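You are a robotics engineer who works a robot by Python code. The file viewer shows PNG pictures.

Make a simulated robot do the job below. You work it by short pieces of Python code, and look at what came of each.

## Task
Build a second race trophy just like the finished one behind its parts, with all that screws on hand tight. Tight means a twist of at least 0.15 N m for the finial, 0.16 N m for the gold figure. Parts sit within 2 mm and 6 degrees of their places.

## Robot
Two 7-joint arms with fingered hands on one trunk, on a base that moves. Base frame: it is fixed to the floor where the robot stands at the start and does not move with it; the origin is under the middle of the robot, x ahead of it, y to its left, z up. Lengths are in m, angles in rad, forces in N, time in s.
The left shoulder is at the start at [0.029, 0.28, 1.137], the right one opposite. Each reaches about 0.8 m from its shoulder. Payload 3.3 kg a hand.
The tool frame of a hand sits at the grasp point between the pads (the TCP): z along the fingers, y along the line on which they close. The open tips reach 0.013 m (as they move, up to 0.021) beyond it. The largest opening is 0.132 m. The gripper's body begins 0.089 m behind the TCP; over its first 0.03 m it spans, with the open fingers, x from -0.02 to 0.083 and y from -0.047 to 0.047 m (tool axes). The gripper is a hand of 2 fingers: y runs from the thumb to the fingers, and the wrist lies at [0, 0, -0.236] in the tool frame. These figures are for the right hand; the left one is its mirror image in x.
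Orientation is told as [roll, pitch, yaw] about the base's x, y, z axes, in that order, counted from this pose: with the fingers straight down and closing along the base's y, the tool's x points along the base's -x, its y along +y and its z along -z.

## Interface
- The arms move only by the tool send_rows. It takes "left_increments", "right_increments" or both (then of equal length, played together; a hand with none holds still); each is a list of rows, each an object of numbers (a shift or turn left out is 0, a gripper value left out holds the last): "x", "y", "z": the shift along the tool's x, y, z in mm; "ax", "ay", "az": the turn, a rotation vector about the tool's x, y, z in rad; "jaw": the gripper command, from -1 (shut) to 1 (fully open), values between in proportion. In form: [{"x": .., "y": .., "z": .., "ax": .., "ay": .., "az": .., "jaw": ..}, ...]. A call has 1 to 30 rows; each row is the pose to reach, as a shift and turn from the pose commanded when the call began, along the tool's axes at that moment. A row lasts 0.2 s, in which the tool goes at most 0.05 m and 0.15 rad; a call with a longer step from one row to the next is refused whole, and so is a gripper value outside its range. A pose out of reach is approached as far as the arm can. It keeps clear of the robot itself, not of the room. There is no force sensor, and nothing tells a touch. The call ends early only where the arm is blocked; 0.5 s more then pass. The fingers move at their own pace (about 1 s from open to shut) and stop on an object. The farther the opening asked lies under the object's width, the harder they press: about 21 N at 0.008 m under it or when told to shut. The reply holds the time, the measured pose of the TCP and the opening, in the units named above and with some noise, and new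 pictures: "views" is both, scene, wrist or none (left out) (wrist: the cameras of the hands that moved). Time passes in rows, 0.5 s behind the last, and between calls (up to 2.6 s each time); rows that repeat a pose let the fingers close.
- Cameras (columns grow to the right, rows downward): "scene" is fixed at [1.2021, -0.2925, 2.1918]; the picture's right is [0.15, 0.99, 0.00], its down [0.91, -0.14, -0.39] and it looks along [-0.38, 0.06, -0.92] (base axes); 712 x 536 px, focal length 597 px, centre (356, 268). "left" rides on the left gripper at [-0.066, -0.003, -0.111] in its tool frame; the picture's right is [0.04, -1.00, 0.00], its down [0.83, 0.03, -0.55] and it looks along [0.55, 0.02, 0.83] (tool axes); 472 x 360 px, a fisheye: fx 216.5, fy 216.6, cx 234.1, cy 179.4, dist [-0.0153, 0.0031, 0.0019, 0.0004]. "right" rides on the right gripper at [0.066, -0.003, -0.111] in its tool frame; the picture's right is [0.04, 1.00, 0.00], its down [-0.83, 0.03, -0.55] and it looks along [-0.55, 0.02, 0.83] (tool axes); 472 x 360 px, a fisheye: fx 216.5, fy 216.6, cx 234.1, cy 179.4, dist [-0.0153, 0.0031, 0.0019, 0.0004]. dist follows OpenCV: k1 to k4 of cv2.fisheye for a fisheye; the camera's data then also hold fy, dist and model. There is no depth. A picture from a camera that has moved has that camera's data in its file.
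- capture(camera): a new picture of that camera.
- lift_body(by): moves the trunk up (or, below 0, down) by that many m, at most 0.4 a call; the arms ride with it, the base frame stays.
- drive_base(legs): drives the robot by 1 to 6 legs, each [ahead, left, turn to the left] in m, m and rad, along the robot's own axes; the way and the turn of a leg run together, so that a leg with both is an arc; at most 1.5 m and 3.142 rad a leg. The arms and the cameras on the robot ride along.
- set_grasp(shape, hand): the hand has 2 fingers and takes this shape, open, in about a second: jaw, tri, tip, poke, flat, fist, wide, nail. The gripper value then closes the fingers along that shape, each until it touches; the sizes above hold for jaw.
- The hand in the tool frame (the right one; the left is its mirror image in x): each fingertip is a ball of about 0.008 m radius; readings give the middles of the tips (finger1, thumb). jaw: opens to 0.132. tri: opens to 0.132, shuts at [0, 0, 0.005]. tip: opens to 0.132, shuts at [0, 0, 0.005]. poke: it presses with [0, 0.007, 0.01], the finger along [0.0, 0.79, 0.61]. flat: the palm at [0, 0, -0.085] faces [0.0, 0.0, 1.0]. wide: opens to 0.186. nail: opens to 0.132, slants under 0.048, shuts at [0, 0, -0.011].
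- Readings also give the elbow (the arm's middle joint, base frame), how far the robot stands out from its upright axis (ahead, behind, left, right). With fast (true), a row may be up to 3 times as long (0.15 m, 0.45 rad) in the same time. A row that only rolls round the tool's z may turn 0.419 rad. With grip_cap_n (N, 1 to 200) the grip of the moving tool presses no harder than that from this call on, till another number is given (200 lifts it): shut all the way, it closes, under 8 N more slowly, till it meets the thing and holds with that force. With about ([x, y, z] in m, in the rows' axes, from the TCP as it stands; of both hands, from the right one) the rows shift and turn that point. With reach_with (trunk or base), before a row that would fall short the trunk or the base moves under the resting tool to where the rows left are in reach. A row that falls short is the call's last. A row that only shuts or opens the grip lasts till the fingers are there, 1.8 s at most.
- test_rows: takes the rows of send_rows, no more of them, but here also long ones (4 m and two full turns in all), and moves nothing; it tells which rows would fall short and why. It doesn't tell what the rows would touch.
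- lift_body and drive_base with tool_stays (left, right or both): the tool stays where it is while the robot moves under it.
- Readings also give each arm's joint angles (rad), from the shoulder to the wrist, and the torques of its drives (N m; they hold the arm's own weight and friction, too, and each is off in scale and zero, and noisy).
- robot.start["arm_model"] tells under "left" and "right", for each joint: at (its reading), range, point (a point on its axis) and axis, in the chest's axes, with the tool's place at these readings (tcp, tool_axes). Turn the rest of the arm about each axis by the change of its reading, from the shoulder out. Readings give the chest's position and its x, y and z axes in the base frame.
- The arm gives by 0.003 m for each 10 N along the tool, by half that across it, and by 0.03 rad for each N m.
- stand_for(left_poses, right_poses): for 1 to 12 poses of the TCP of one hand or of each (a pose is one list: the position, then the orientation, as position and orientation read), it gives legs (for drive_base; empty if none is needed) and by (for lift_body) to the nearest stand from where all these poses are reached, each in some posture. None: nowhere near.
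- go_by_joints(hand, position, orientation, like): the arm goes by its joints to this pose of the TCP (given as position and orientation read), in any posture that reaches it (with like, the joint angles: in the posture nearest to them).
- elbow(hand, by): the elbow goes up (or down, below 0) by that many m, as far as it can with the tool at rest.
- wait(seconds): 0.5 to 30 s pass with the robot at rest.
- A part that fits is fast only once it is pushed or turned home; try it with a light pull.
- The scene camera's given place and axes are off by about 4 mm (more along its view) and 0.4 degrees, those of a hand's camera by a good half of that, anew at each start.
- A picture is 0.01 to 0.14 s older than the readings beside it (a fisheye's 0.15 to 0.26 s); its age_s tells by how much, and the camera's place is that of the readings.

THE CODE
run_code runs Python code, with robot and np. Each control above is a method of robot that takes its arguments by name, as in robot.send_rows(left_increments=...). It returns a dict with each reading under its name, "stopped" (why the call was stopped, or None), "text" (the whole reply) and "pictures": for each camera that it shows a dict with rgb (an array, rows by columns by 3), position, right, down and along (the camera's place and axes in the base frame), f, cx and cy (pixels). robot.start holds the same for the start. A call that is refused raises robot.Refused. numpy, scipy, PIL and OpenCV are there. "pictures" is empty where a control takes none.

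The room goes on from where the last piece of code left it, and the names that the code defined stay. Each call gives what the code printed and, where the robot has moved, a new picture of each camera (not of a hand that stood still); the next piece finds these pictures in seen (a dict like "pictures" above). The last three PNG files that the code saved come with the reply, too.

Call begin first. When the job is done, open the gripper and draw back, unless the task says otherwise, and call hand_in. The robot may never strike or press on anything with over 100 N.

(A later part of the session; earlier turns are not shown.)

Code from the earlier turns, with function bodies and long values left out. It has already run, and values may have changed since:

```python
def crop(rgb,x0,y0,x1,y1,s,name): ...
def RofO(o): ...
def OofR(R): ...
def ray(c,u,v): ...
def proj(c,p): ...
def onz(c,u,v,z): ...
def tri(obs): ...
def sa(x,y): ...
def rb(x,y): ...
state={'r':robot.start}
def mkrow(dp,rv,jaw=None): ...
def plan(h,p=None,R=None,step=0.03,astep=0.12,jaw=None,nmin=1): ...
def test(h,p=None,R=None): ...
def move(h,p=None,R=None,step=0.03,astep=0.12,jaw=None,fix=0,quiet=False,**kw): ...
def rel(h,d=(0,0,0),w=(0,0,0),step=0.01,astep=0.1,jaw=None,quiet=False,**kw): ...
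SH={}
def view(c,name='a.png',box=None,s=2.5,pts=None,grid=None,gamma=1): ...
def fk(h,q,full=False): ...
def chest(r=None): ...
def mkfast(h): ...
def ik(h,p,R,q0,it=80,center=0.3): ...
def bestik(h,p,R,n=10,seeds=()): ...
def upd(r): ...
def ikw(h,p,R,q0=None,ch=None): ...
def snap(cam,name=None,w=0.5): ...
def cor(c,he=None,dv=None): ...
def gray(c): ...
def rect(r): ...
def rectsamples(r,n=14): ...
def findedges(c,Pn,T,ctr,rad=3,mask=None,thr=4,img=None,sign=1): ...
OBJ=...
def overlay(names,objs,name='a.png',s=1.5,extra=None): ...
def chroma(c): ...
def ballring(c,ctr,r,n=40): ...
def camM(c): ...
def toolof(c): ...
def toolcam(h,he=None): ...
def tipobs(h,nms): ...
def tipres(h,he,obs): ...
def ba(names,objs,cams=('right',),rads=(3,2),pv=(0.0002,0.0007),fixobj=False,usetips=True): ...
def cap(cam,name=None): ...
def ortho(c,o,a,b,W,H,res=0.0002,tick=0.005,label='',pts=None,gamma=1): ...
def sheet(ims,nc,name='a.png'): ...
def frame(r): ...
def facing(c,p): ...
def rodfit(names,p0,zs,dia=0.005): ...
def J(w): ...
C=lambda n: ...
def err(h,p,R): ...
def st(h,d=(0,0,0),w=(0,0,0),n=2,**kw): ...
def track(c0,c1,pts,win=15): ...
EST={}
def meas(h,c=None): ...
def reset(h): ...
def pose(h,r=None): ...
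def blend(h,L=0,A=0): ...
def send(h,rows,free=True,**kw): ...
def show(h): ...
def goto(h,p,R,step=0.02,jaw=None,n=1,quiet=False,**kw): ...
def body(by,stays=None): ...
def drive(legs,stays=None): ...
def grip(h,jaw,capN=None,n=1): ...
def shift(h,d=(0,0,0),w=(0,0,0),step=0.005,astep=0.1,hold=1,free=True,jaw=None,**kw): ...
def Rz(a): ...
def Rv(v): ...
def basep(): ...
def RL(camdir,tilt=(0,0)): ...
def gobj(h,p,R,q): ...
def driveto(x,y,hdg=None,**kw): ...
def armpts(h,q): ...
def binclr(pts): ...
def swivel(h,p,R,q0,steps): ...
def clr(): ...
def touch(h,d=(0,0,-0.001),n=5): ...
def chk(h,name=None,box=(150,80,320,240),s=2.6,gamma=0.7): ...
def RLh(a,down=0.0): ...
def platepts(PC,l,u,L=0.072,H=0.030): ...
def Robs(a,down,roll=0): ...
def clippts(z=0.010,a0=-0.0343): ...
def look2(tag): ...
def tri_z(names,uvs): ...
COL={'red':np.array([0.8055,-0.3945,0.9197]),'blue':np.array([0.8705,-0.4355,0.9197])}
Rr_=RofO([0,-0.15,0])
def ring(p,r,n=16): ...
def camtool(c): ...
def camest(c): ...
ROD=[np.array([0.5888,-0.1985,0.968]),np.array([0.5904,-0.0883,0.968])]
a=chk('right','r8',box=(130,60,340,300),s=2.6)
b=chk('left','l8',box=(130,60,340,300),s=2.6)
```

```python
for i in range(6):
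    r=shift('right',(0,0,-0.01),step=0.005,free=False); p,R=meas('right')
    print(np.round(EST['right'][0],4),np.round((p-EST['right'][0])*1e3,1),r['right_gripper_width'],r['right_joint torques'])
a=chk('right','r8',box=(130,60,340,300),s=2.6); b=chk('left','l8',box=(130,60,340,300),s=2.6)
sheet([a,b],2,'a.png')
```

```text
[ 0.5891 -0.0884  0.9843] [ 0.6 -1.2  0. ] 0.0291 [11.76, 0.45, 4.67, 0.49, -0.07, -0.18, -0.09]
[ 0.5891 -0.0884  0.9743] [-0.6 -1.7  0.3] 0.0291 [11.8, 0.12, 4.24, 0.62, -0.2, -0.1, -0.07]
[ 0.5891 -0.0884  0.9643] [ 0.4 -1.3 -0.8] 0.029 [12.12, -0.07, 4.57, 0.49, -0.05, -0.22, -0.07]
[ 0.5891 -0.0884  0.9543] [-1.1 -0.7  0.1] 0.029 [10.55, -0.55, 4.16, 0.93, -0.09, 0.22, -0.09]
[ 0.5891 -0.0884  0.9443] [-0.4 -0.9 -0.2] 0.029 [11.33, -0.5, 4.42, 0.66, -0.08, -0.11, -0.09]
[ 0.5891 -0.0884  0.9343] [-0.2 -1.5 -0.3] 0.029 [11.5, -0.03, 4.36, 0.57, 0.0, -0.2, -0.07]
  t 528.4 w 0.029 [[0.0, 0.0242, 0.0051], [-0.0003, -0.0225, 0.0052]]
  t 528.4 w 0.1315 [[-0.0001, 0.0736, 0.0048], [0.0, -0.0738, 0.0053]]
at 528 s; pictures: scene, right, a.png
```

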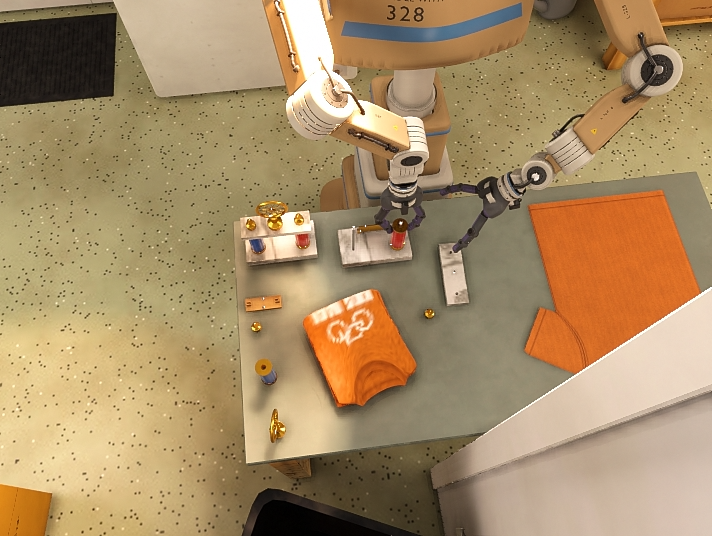

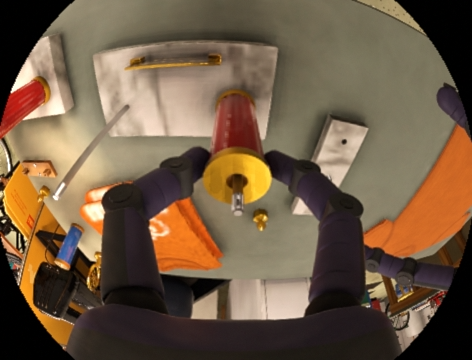

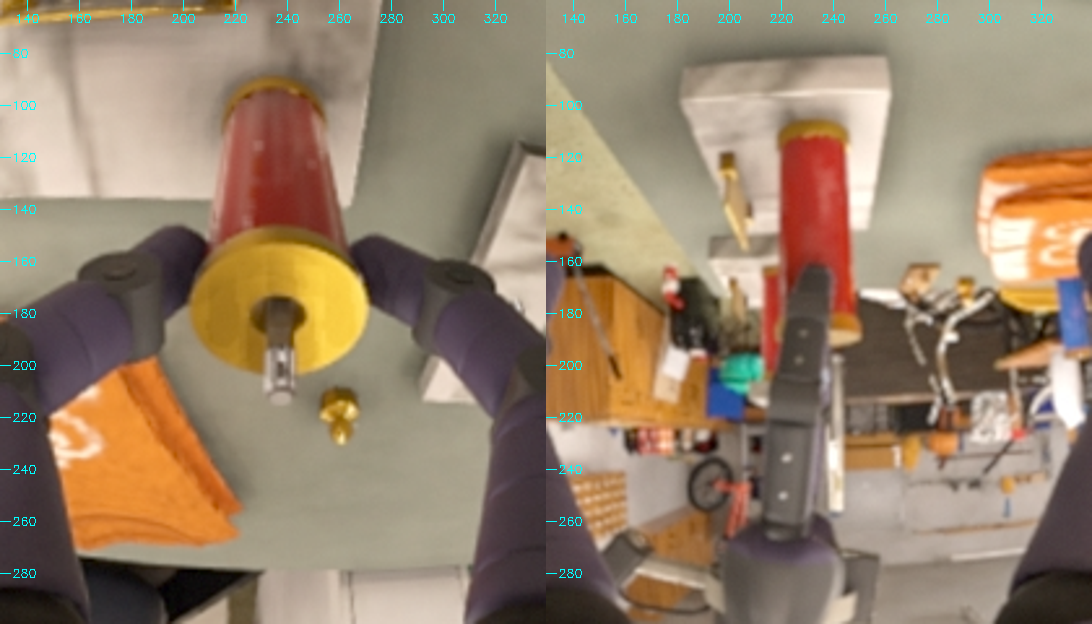

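```python
shift('right',(0,0.0006,0),free=False)
touch('right',(0,0,-0.0015),5)
a=chk('right','r9',box=(130,60,340,300),s=2.6); b=chk('left','l9',box=(130,60,340,300),s=2.6)
sheet([a,b],2,'a.png')
```

```text
[ 0.5891 -0.0878  0.9328] [-0.  -0.4  0.2] [[0.0, 0.0242, 0.0051], [-0.0003, -0.0225, 0.0052]] [11.77, -0.84, 4.53, 0.46, 0.01, -0.21, -0.09]
[ 0.5891 -0.0878  0.9313] [-1.1 -1.4  0.7] [[0.0, 0.0242, 0.0051], [-0.0003, -0.0225, 0.0052]] [11.52, -0.71, 4.43, 0.85, -0.06, -0.07, -0.05]
[ 0.5891 -0.0878  0.9298] [ 0.5 -0.9  1.3] [[0.0, 0.0242, 0.0051], [-0.0003, -0.0225, 0.0052]] [11.78, -0.21, 4.56, 0.9, -0.01, -0.05, -0.06]
[ 0.5891 -0.0878  0.9283] [ 0.7 -0.6  2.6] [[-0.0002, 0.0228, 0.0057], [-0.0003, -0.0225, 0.0052]] [10.73, -0.79, 4.33, 0.32, 0.35, 0.14, -0.14]
[ 0.5891 -0.0878  0.9268] [-0.3 -1.5  3.5] [[-0.0002, 0.0228, 0.0057], [-0.0003, -0.0225, 0.0052]] [9.81, -0.27, 3.81, 0.66, 0.44, 0.13, -0.07]
  t 532.0 w 0.029 [[-0.0002, 0.0228, 0.0057], [-0.0003, -0.0225, 0.0052]]
  t 532.0 w 0.1315 [[-0.0001, 0.0736, 0.0048], [0.0, -0.0738, 0.0053]]
at 532 s; pictures: scene, right, a.png
```

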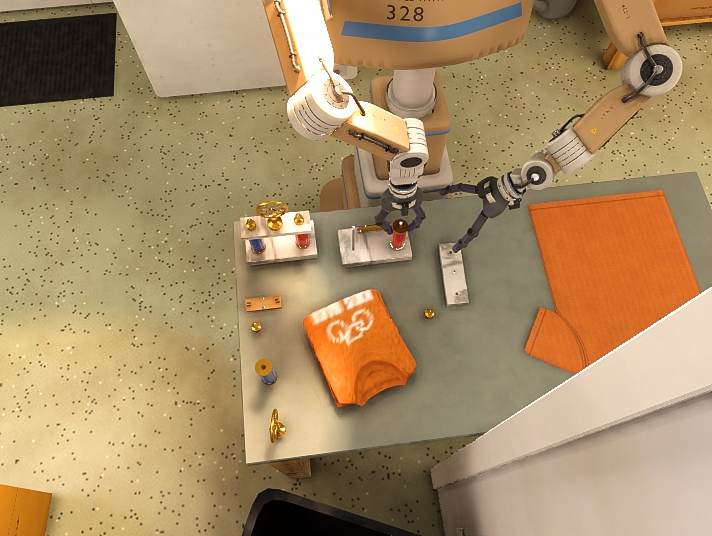

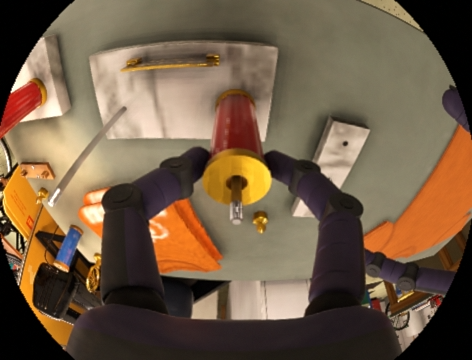

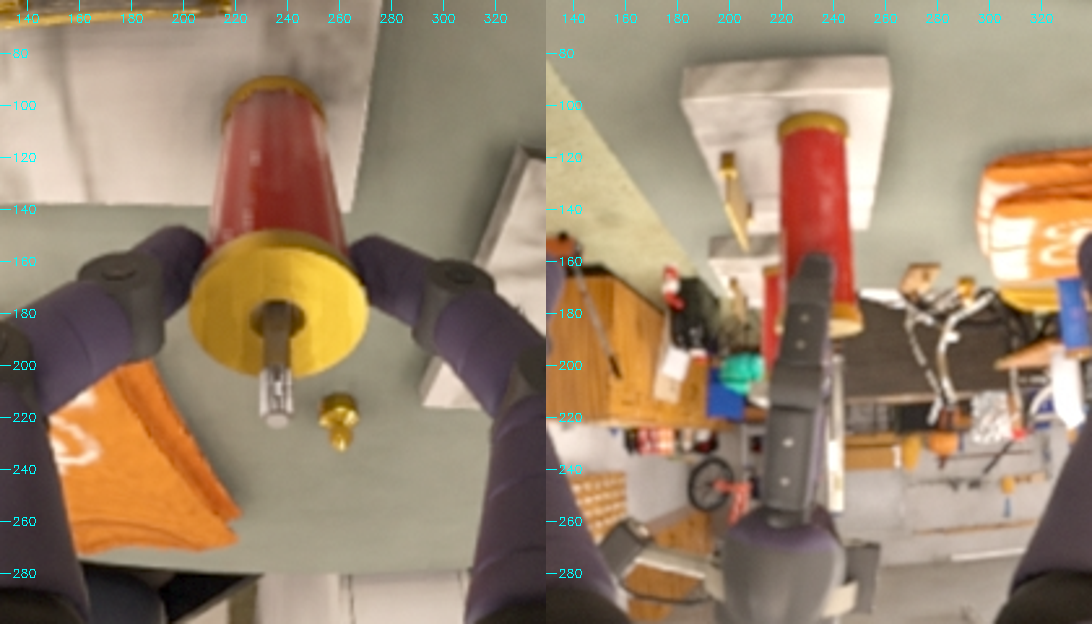

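```python
shift('right',(0,0,0.002),free=False)
grip('right',J(0.06),n=2)
shift('right',(0,0,0.10),step=0.015)
show('right')
a=chk('right','r10',box=(130,20,340,260),s=2.6); b=chk('left','l10',box=(130,60,340,300),s=2.6)
sheet([a,b],2,'a.png')
print(COL,OBJ)
```

```text
width 0.0596 [[0.0003, 0.0379, 0.0055], [-0.0003, -0.0392, 0.0056]]
right t 535.9 est [ 0.5889 -0.0882  1.0291] [ 0.001 -0.15  -0.001] meas-est [-0.4 -0.6  0.5] [ 1. -0. -0.] w 0.0596 q [ 1.66  0.03 -2.05  1.78 -1.11 -0.17  1.73]
  t 535.9 w 0.0596 [[0.0003, 0.0379, 0.0055], [-0.0003, -0.0392, 0.0056]]
  t 535.9 w 0.1315 [[-0.0001, 0.0736, 0.0048], [0.0, -0.0738, 0.0053]]
{'red': array([ 0.8045, -0.3925,  0.9197]), 'blue': array([ 0.8705, -0.4355,  0.9197])} {'base': array([ 0.5777, -0.1433,  0.842 , -0.0137,  0.096 ,  0.1744]), 'deck': array([0.6815, 0.0369, 0.8331, 1.4996, 0.0525, 0.1606]), 'model': array([ 0.5383, -0.3735,  0.842 , -0.0176,  0.096 ,  0.1744])}
at 536 s; pictures: scene, right, a.png
```

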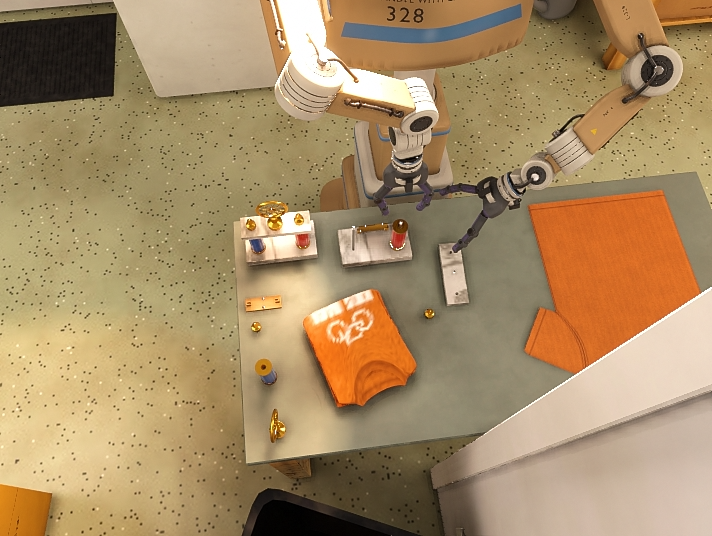

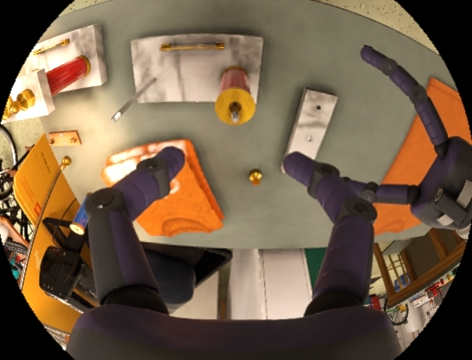

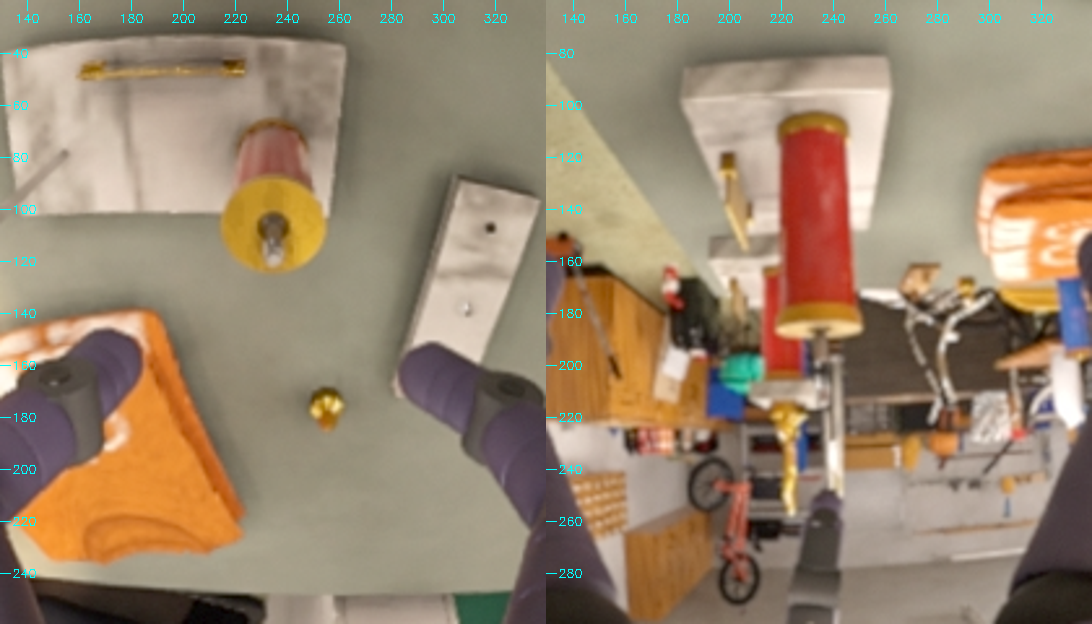

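```python
Ro_obs=pose('left')[1].copy(); qL_obs=np.array(state['r']['left_joint angles']); print(qL_obs)
shift('left',(0,0.05,0.05),step=0.03)
move('left',(0.52,0.22,1.17),Ro_obs,step=0.04)
Rb=RofO([0,-0.3,0])
move('right',(0.62,-0.12,1.13),Rr_,step=0.04)
move('right',(0.70,-0.30,1.17),Rb,step=0.04)
print(chest(),basep())
cp,cR=chest()
for dz in (-0.115,-0.08,-0.04):
  ch=(cp+np.array([0.28-0.2354,-0.09,dz]),cR)
  for z in (0.9077,0.98,1.1):
    q,e,m,el=ikw('right',(0.8705,-0.4355,z),Rb,ch=ch); print(dz,z,np.round(q,2),round(e,4),round(m,2),np.round(el,3))
```

```text
[ 1.126  0.454 -1.89   1.485 -0.398  0.096 -0.663]
left t 539.5 est [0.5181 0.2199 1.17  ] [0.001 0.753 1.57 ] meas-est [-0.9 -0.1  0. ] [-3.  5.  1.] w 0.1315 q [ 1.68  1.34 -1.77  2.27 -0.85  0.39 -0.52]
right t 540.7 est [ 0.6188 -0.1206  1.1309] [ 0.   -0.15 -0.  ] meas-est [-1.4 -0.7  1.1] [ 2. -0. -1.] w 0.0596 q [ 1.9   0.2  -1.93  1.88 -1.21  0.07  1.66]
right t 543.0 est [ 0.7024 -0.2999  1.1693] [ 0.    -0.299  0.001] meas-est [ 1.3  0.1 -0.4] [0. 4. 2.] w 0.0596 q [ 2.04  0.69 -2.09  1.81 -1.14  0.03  1.1 ]
(array([0.2423, 0.0004, 1.4162]), array([[ 1.    ,  0.0002,  0.0039],
       [-0.0002,  1.    ,  0.0005],
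       [-0.0039, -0.0005,  1.    ]])) (array([0.2356, 0.    , 0.    ]), 0.0)
-0.115 0.9077 [ 1.39  0.31 -1.73  0.44 -1.02  0.06  0.19] 0.0 0.41 [ 0.584 -0.429  1.246]
-0.115 0.98 [ 1.57  0.41 -1.78  0.7  -1.14  0.06  0.34] 0.0 0.32 [ 0.582 -0.459  1.296]
-0.115 1.1 [ 1.89  0.37 -2.05  0.75 -1.25  0.35  0.44] 0.0 0.22 [ 0.575 -0.449  1.378]
-0.08 0.9077 [ 1.35  0.21 -2.09  0.34 -0.83  0.34  0.4 ] 0.0 0.31 [ 0.583 -0.406  1.259]
-0.08 0.98 [ 1.47  0.38 -1.71  0.6  -1.1   0.02  0.25] 0.0 0.36 [ 0.583 -0.45   1.306]
-0.08 1.1 [ 1.8   0.4  -1.97  0.78 -1.22  0.25  0.44] 0.0 0.25 [ 0.577 -0.458  1.391]
-0.04 0.9077 [ 1.24  0.13 -2.57  0.23 -0.42  0.63  0.9 ] 0.027 0.0 [ 0.57  -0.391  1.26 ]
-0.04 0.98 [ 1.39  0.3  -1.75  0.43 -1.01  0.08  0.2 ] 0.0 0.4 [ 0.584 -0.427  1.32 ]
-0.04 1.1 [ 1.7   0.42 -1.88  0.77 -1.18  0.15  0.41] 0.0 0.28 [ 0.58  -0.462  1.403]
at 543 s; pictures: scene, right, left
```

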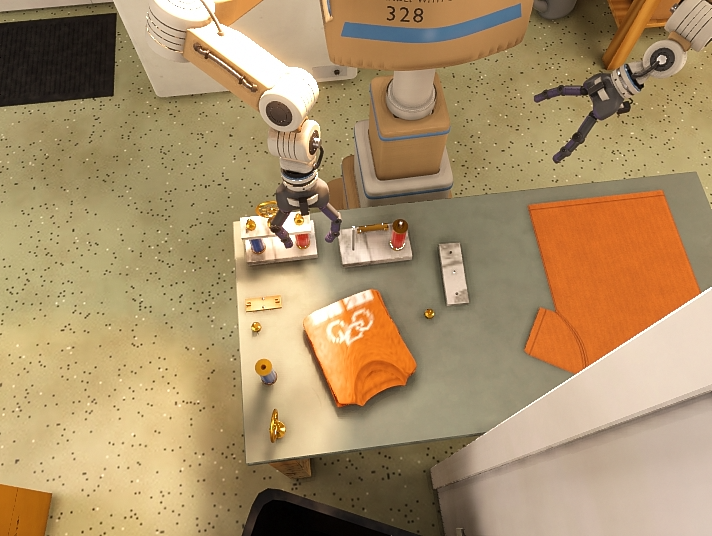

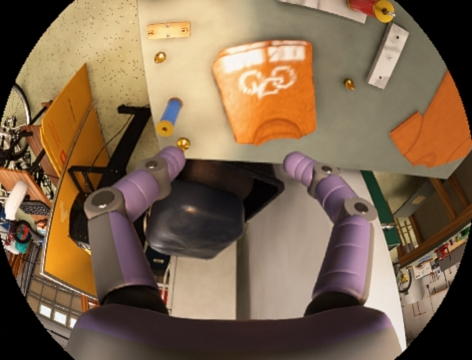

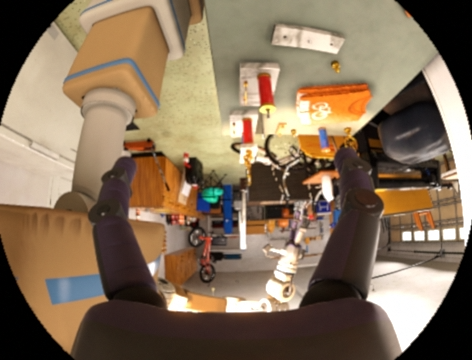

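```python
driveto(0.28,-0.09,0)
body(-0.115)
show('right'); show('left')
goto('right',(0.8695,-0.4335,0.965),Rb,step=0.03,jaw=J(0.07))
c=snap('right','b0')
ims=[ortho(c,COL['blue'],(0,1,0),(-1,0,0),0.07,0.07,res=0.00014,label='top'), ortho(c,COL['blue']*[1,1,0]+[0,0,0.8215],(0,1,0),(-1,0,0),0.07,0.07,res=0.00014,label='bottom')]
sheet(ims,2,'a.png')
```

```text
base [0.2759, -0.0944, 0.001] chest [0.2854, -0.0904, 1.4158]
chest [0.2864, -0.0909, 1.3023]
right t 547.4 est [ 0.7468 -0.3896  1.0543] [-0.002 -0.302  0.002] meas-est [0. 0. 0.] [0. 0. 0.] w 0.0596 q [ 1.74  0.75 -1.61  1.77 -1.46 -0.13  1.01]
left t 547.4 est [0.5613 0.1282 1.0563] [0.002 0.753 1.574] meas-est [0. 0. 0.] [0. 0. 0.] w 0.1315 q [ 1.1   1.32 -1.07  2.27 -1.04  0.36 -0.54]
right t 550.2 est [ 0.8695 -0.4336  0.9651] [-0.    -0.3    0.001] meas-est [ 0.  -0.2  0.1] [-1.  0.  1.] w 0.0697 q [ 1.6   0.43 -1.92  0.8  -1.06  0.12  0.45]
at 551 s; pictures: scene, right, left, a.png
```

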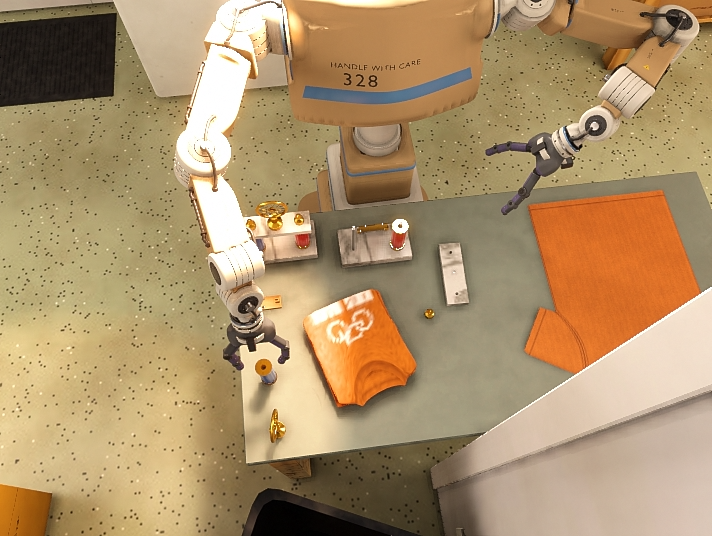

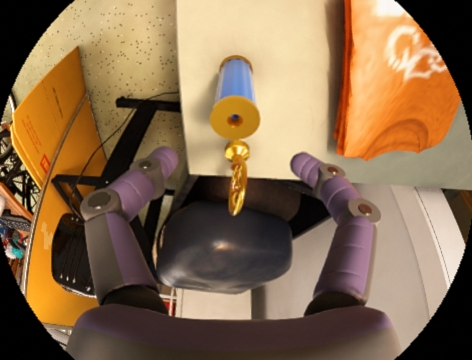

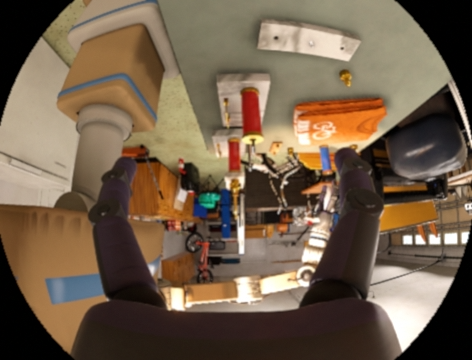

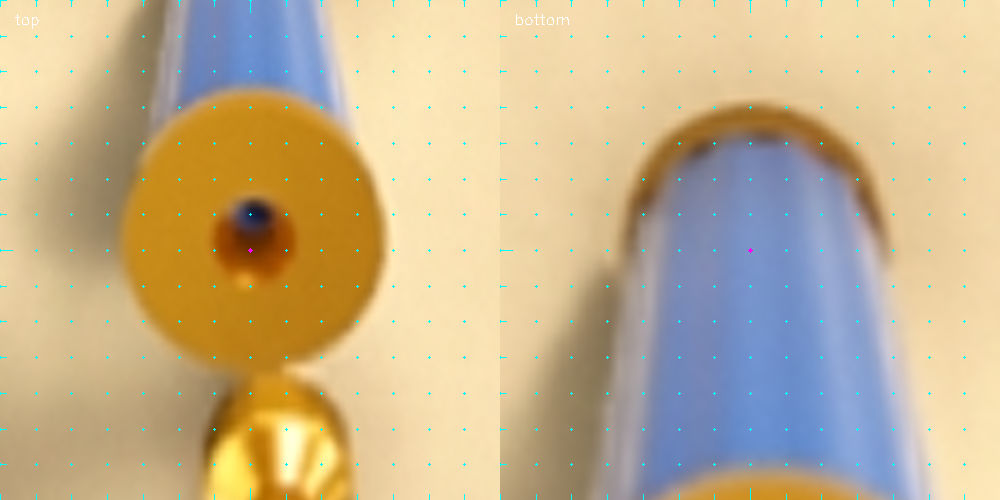

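```python
COL['blue']=np.array([0.869,-0.435,0.9197])
goto('right',(0.8675,-0.435,0.9077),Rb,step=0.015,jaw=J(0.06))
c=snap('right','b1')
ims=[ortho(c,COL['blue'],(0,1,0),(-1,0,0),0.08,0.07,res=0.00014,label='top')]
sheet(ims,1,'a.png'); print(state['r']['right_fingertips'])
```

```text
right t 552.5 est [ 0.8678 -0.4351  0.9075] [-0.001 -0.3    0.   ] meas-est [ 0.7 -0.2 -0.5] [-2. -1.  1.] w 0.0599 q [ 1.47  0.38 -1.94  0.68 -0.94  0.13  0.42]
[[0.0, 0.0381, 0.0053], [-0.0004, -0.0382, 0.0047]]
at 553 s; pictures: scene, right, a.png
```

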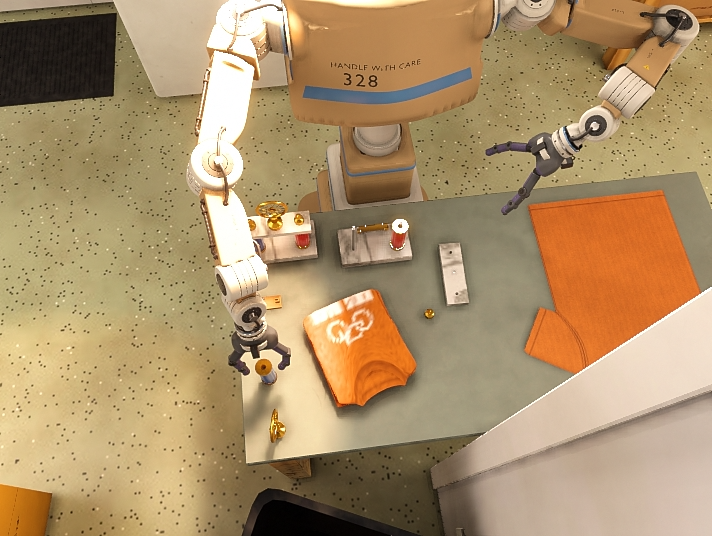

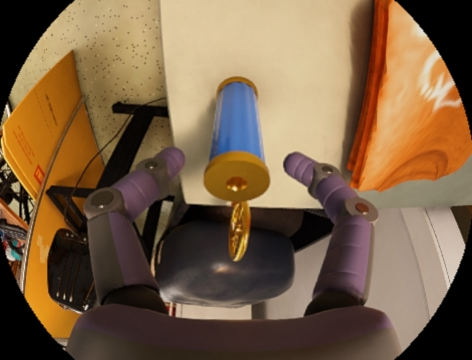

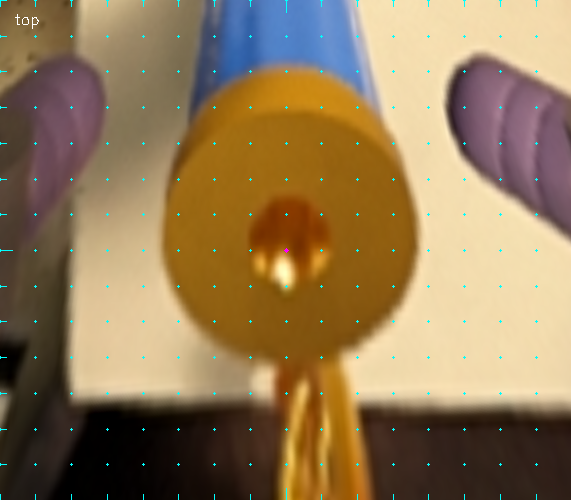

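```python
c=SH['b1']; P=np.array([0.8672,-0.4343,0.9197])
loc=c['tR'].T@(P-c['tp']); print(loc*1e3, c['tp'], (P-c['tp'])*1e3)
```

```text
[ -2.9679   1.2191 -13.5009] [ 0.8684 -0.4356  0.9059] [-1.1593  1.2606 13.7708]
at 553 s; pictures: none, as the robot has not moved
```

```python
shift('right',(-0.0005,0.0009,0))
grip('right',-1,capN=7,n=2)
grip('right',-1,capN=10,n=1)
a=chk('right','b2',box=(150,50,320,240))
shift('right',(0,0,0.03),step=0.008)
b=chk('right','b3',box=(150,50,320,240))
sheet([a,b],2,'a.png')
```

```text
width 0.0305 [[0.0002, 0.0231, 0.0052], [-0.0005, -0.0226, 0.0033]]
width 0.0301 [[0.0002, 0.0231, 0.0052], [-0.0005, -0.0226, 0.0033]]
  t 555.7 w 0.0301 [[0.0002, 0.0231, 0.0052], [-0.0005, -0.0226, 0.0033]]
  t 556.9 w 0.0305 [[0.0002, 0.0231, 0.0052], [-0.0005, -0.0226, 0.0033]]
at 557 s; pictures: scene, right, a.png
```

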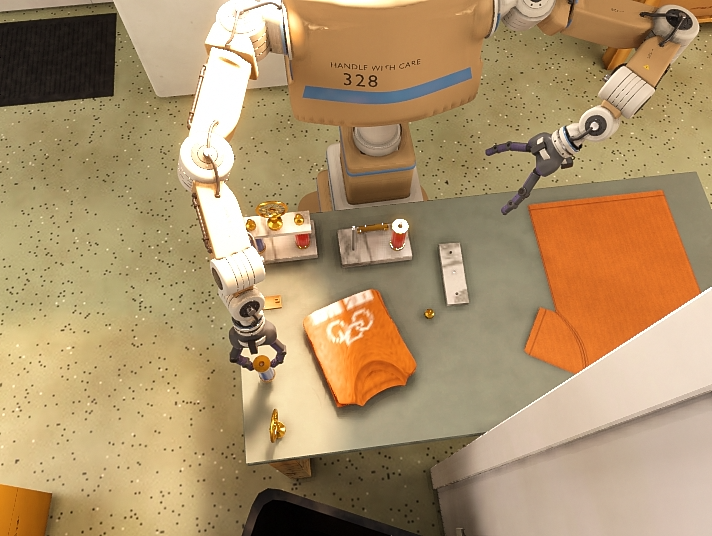

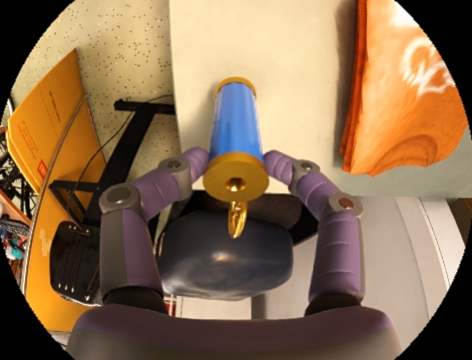

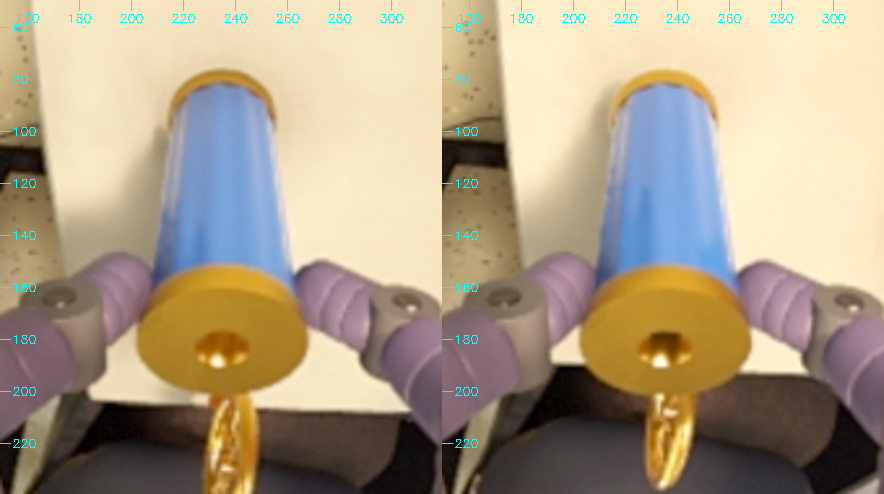

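```python
move('right',(0.84,-0.40,1.0),Rb,step=0.015)
body(0.115)
move('right',(0.80,-0.30,1.115),Rb,step=0.015)
driveto(0.22,-0.01,0)
show('right'); show('left')
for z in (1.08,1.0,0.93):
    q,e,m,el=ikw('right',(0.5875,-0.1985,z),Rb); print(z,np.round(q,2),round(e,4),round(m,2),np.round(el,3))
a=chk('right','b4',box=(150,50,320,240)); sheet([a],1,'a.png')
```

```text
right t 558.6 est [ 0.8396 -0.4001  1.0001] [ 0.001 -0.299 -0.   ] meas-est [-0.8 -0.1  0.2] [ 6.  3. -0.] w 0.0305 q [ 1.66  0.52 -1.81  1.14 -1.18 -0.03  0.64]
chest [0.2865, -0.0895, 1.4187]
right t 563.4 est [ 0.8009 -0.2999  1.1136] [-0.001 -0.302 -0.   ] meas-est [ 0.6  0.1 -1. ] [-1. -2. -0.] w 0.0305 q [ 1.62  0.38 -1.74  1.37 -1.26 -0.18  0.98]
base [0.2285, -0.0059, 0.002] chest [0.2304, -0.0028, 1.4243]
right t 565.6 est [ 0.7475 -0.2143  1.1116] [-0.    -0.304  0.001] meas-est [0. 0. 0.] [0. 0. 0.] w 0.0296 q [ 1.62  0.38 -1.74  1.37 -1.26 -0.18  0.98]
left t 565.6 est [0.5065 0.2148 1.1701] [0.003 0.752 1.577] meas-est [0. 0. 0.] [0. 0. 0.] w 0.1315 q [ 0.78  1.24 -0.7   2.25 -1.18  0.33 -0.58]
1.08 [ 1.74  0.42 -2.04  2.16 -1.19 -0.39  1.7 ] 0.0 0.28 [ 0.524 -0.377  1.46 ]
1.0 [ 1.4   0.46 -1.95  1.96 -1.17 -0.61  1.47] 0.0 0.3 [ 0.517 -0.386  1.37 ]
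0.93 [ 1.03  0.51 -1.68  1.73 -1.08 -0.8   1.06] 0.0 0.38 [ 0.478 -0.398  1.284]
  t 565.6 w 0.0296 [[0.0002, 0.0231, 0.0052], [-0.0002, -0.0231, 0.0048]]
at 566 s; pictures: scene, right, left, a.png
```

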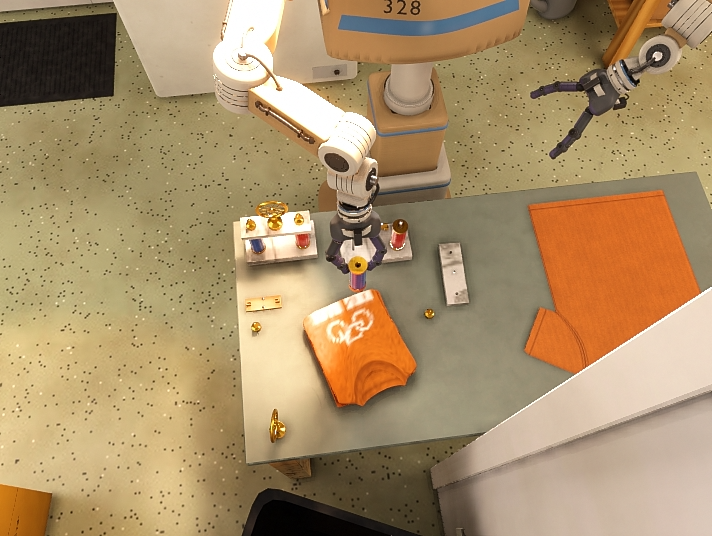

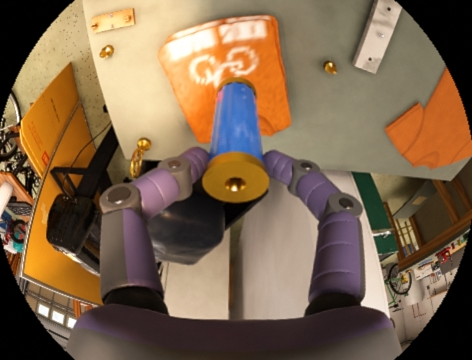

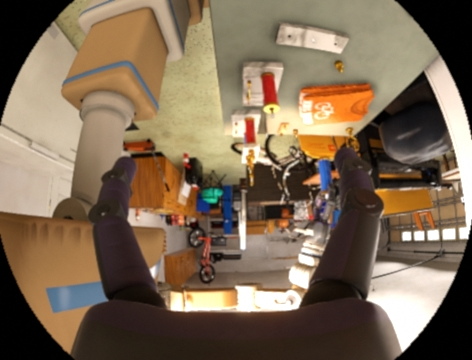

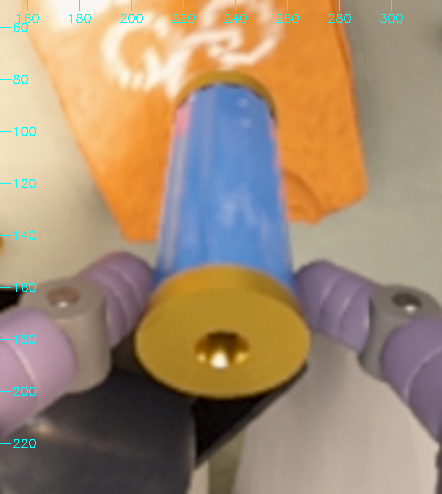

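```python
goto('right',(0.5874,-0.1985,1.085),Rb,step=0.015)
move('left',(0.60,0.10,1.02),Ro_obs,step=0.04)
goto('left',(0.625,0.02,0.965),Ro_obs,step=0.03)
goto('right',(0.5874,-0.1985,1.068),Rb,step=0.006)
upd(robot.wait(seconds=0.5))
a=chk('right','b5',box=(150,30,320,240),s=3); b=chk('left','lb5',box=(130,100,300,310),s=3)
sheet([a,b],2,'a.png')
```

```text
right t 568.9 est [ 0.5872 -0.1985  1.0851] [ 0.    -0.299  0.   ] meas-est [-0.3  0.1  0.2] [0. 2. 1.] w 0.0297 q [ 1.74  0.42 -1.99  2.18 -1.24 -0.37  1.72]
left t 571.3 est [0.6006 0.0996 1.0196] [-0.001  0.751  1.569] meas-est [ 0.2 -0.2 -0.2] [ 1.  0. -1.] w 0.1315 q [ 0.8   0.62 -1.01  1.54 -1.11 -0.01 -0.98]
left t 573.6 est [0.6252 0.0202 0.9649] [-0.     0.751  1.569] meas-est [ 0.3  0.4 -0.1] [ 1.  2. -1.] w 0.1315 q [ 0.83  0.32 -1.13  1.14 -0.98 -0.02 -1.13]
right t 575.7 est [ 0.5872 -0.1981  1.068 ] [ 0.  -0.3  0. ] meas-est [-0.4  1.2  0.1] [1. 2. 1.] w 0.0297 q [ 1.69  0.41 -2.    2.15 -1.23 -0.42  1.7 ]
  t 576.2 w 0.0297 [[0.0002, 0.0231, 0.0052], [-0.0002, -0.0231, 0.0048]]
  t 576.2 w 0.1315 [[-0.0001, 0.0736, 0.0048], [0.0, -0.0738, 0.0053]]
at 576 s; pictures: scene, right, left, a.png
```

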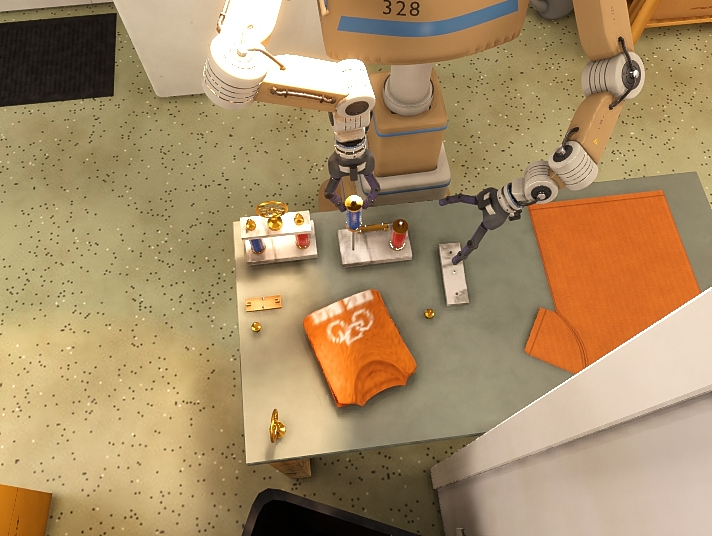

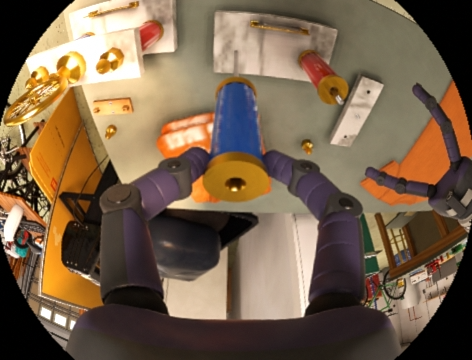

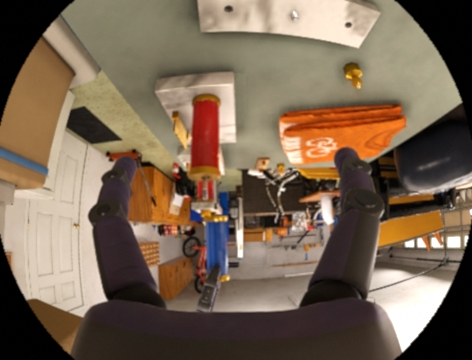

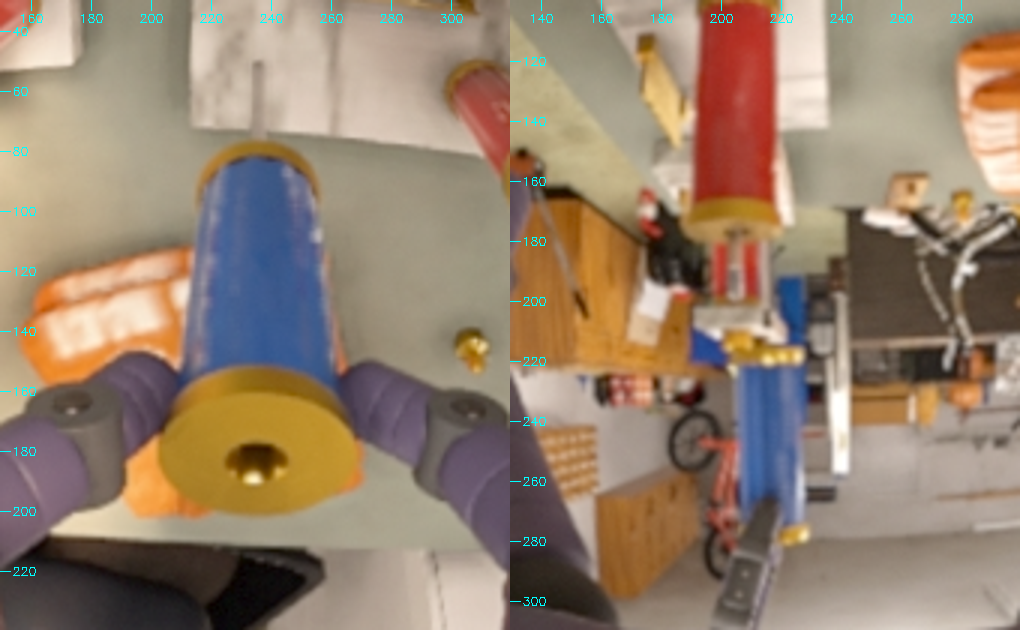

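```python
cs=[cap('left') for i in range(3)]
cs=[camest(k) for k in cs]
im=ortho(cs,ROD[0],(1,0,0),(0,0,1),0.07,0.08,res=0.00012,gamma=0.7)
cr=[camest(cap('right')) for i in range(2)]
im2=ortho(cr,np.array(ROD[0])-[0,0,0.01],(0,1,0),(0,0,1),0.07,0.08,res=0.00012,gamma=0.7)
sheet([im,im2],2,'a.png')
```

```text
at 576 s; pictures: a.png
```

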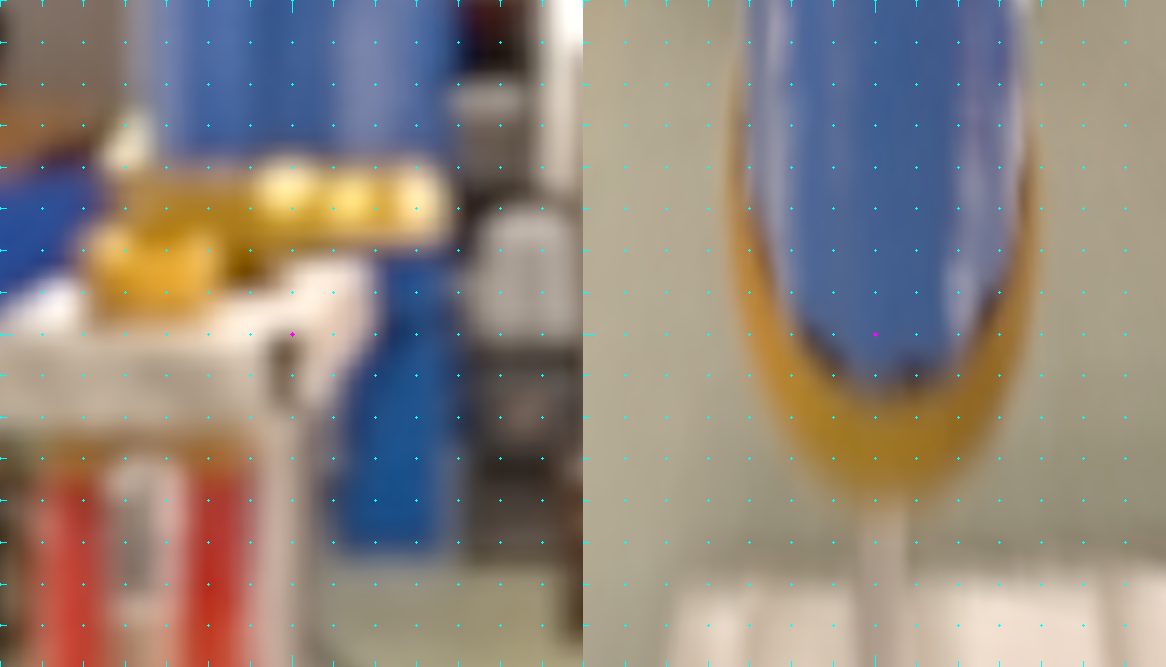

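```python
shift('right',(-0.001,0,-0.008),step=0.004)
touch('right',(0,0,-0.002),8)
a=chk('right','b6',box=(150,30,320,240),s=3); b=chk('left','lb6',box=(130,100,300,310),s=3)
sheet([a,b],2,'a.png')
```

```text
[ 0.5864 -0.198   1.0583] [ 1.3 -0.1  0.7] [[0.0002, 0.0231, 0.0052], [-0.0002, -0.0231, 0.0048]] [10.98, 0.61, 4.99, 0.46, -0.03, -0.29, -0.12]
[ 0.5864 -0.198   1.0563] [-0.3 -0.1  0.9] [[0.0002, 0.0231, 0.0052], [-0.0002, -0.0231, 0.0048]] [11.49, -0.09, 5.18, 0.81, -0.16, -0.16, -0.03]
[ 0.5864 -0.198   1.0543] [-0.3 -0.2  0.2] [[0.0002, 0.0231, 0.0052], [-0.0002, -0.0231, 0.0048]] [11.16, 0.01, 4.84, 0.61, -0.05, -0.31, -0.11]
[ 0.5864 -0.198   1.0523] [-0.5  0.6  0.3] [[0.0002, 0.0231, 0.0052], [-0.0002, -0.0231, 0.0048]] [10.87, -0.11, 4.72, 0.52, -0.03, -0.32, -0.13]
[ 0.5864 -0.198   1.0503] [ 0.5 -0.7  0.8] [[0.0002, 0.0231, 0.0052], [-0.0002, -0.0231, 0.0048]] [11.02, 0.94, 4.86, 0.72, 0.01, -0.33, -0.1]
[ 0.5864 -0.198   1.0483] [ 0.5 -0.   0.5] [[0.0002, 0.0231, 0.0052], [-0.0002, -0.0231, 0.0048]] [10.83, -0.06, 4.81, 0.96, -0.17, -0.33, -0.05]
[ 0.5864 -0.198   1.0463] [-1.   0.9 -0.6] [[0.0002, 0.0231, 0.0052], [-0.0002, -0.0231, 0.0048]] [10.97, 0.92, 4.83, 0.94, -0.05, -0.33, -0.05]
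[ 0.5864 -0.198   1.0443] [0.7 0.2 0.7] [[0.0002, 0.0231, 0.0052], [-0.0002, -0.0231, 0.0048]] [11.09, 0.19, 4.7, 0.68, 0.0, -0.34, -0.08]
  t 582.0 w 0.0297 [[0.0002, 0.0231, 0.0052], [-0.0002, -0.0231, 0.0048]]
  t 582.0 w 0.1315 [[-0.0001, 0.0736, 0.0048], [0.0, -0.0738, 0.0053]]
at 582 s; pictures: scene, right, a.png
```

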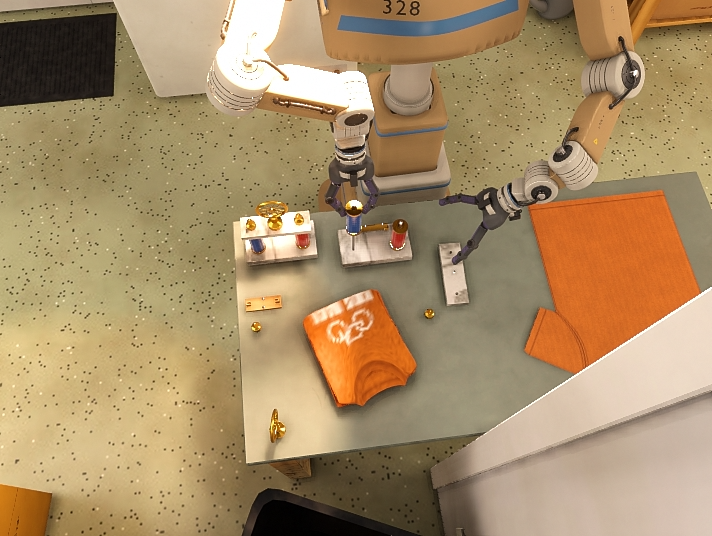

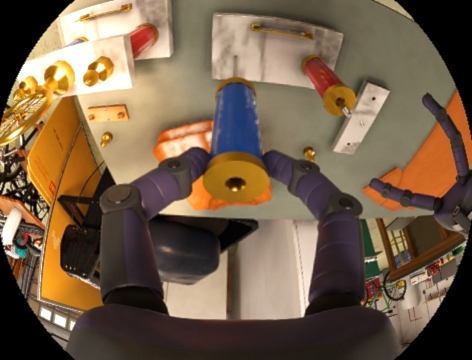

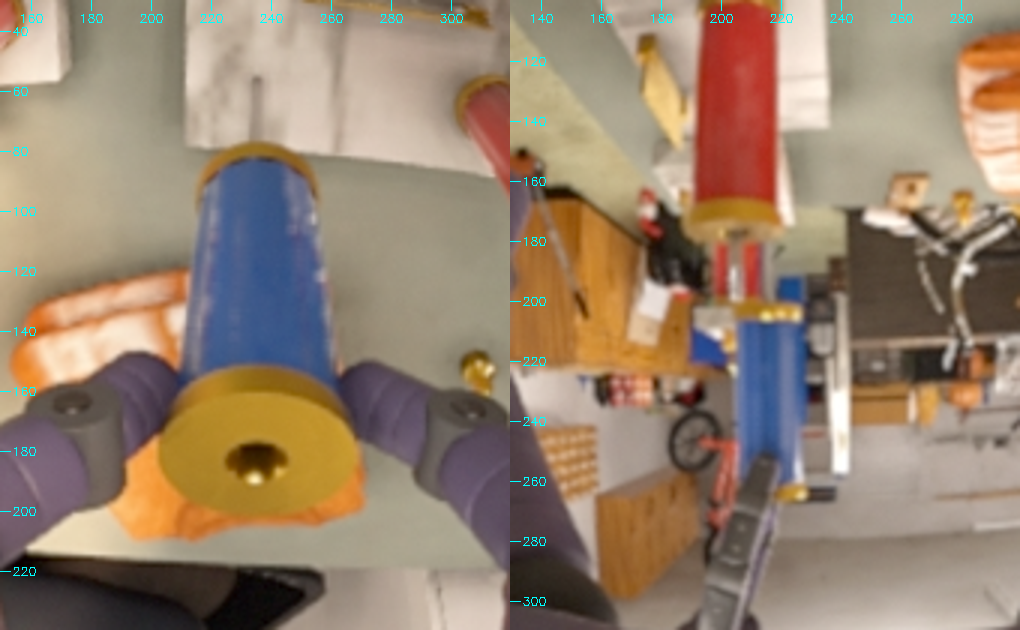

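```python
for i in range(11):
    r=shift('right',(0,0,-0.01),step=0.005,free=False); p,R=meas('right')
    print(np.round(EST['right'][0],4),np.round((p-EST['right'][0])*1e3,1),r['right_gripper_width'],r['right_joint torques'])
    if (p-EST['right'][0])[2]>0.003: break
a=chk('right','b7',box=(150,30,320,240),s=3); b=chk('left','lb7',box=(130,70,300,280),s=3)
sheet([a,b],2,'a.png')
```

```text
[ 0.5864 -0.198   1.0343] [0.7 0.5 0.9] 0.0297 [11.23, 0.71, 4.98, 0.52, 0.02, -0.24, -0.12]
[ 0.5864 -0.198   1.0243] [ 0.7 -0.3  1.2] 0.0297 [11.36, 0.96, 4.83, 1.04, 0.03, -0.38, -0.11]
[ 0.5864 -0.198   1.0143] [1.  0.3 0.6] 0.0297 [10.92, 0.43, 4.86, 0.89, 0.22, -0.32, -0.12]
[ 0.5864 -0.198   1.0043] [0.7 0.6 0.9] 0.0297 [11.5, 0.4, 4.77, 1.05, 0.07, -0.33, -0.08]
[ 0.5864 -0.198   0.9943] [0.9 1.  0.5] 0.0297 [11.58, 0.19, 4.75, 1.2, 0.09, -0.3, -0.1]
[ 0.5864 -0.198   0.9843] [0.5 0.2 0.1] 0.0295 [11.31, -0.1, 4.81, 1.12, 0.16, -0.26, -0.12]
[ 0.5864 -0.198   0.9743] [0.9 0.  0.4] 0.0295 [11.25, 0.63, 5.01, 1.33, 0.18, -0.33, -0.1]
[ 0.5864 -0.198   0.9643] [ 1.2 -0.4  0.4] 0.0295 [11.32, 0.87, 4.61, 1.23, 0.1, -0.38, -0.13]
[ 0.5864 -0.198   0.9543] [1.5 1.2 0.7] 0.0292 [11.45, 0.41, 4.73, 1.75, 0.23, -0.39, -0.08]
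[ 0.5864 -0.198   0.9443] [ 1.6 -0.1  0.1] 0.0292 [11.32, 0.63, 4.55, 1.04, 0.27, -0.4, -0.12]
[ 0.5864 -0.198   0.9343] [ 0.7 -0.1 -0.2] 0.0292 [11.26, 0.28, 4.46, 1.75, 0.15, -0.33, -0.12]
  t 589.8 w 0.0292 [[0.0002, 0.0231, 0.0052], [-0.0002, -0.0231, 0.0048]]
  t 589.8 w 0.1315 [[-0.0001, 0.0736, 0.0048], [0.0, -0.0738, 0.0053]]
at 590 s; pictures: scene, right, a.png
```

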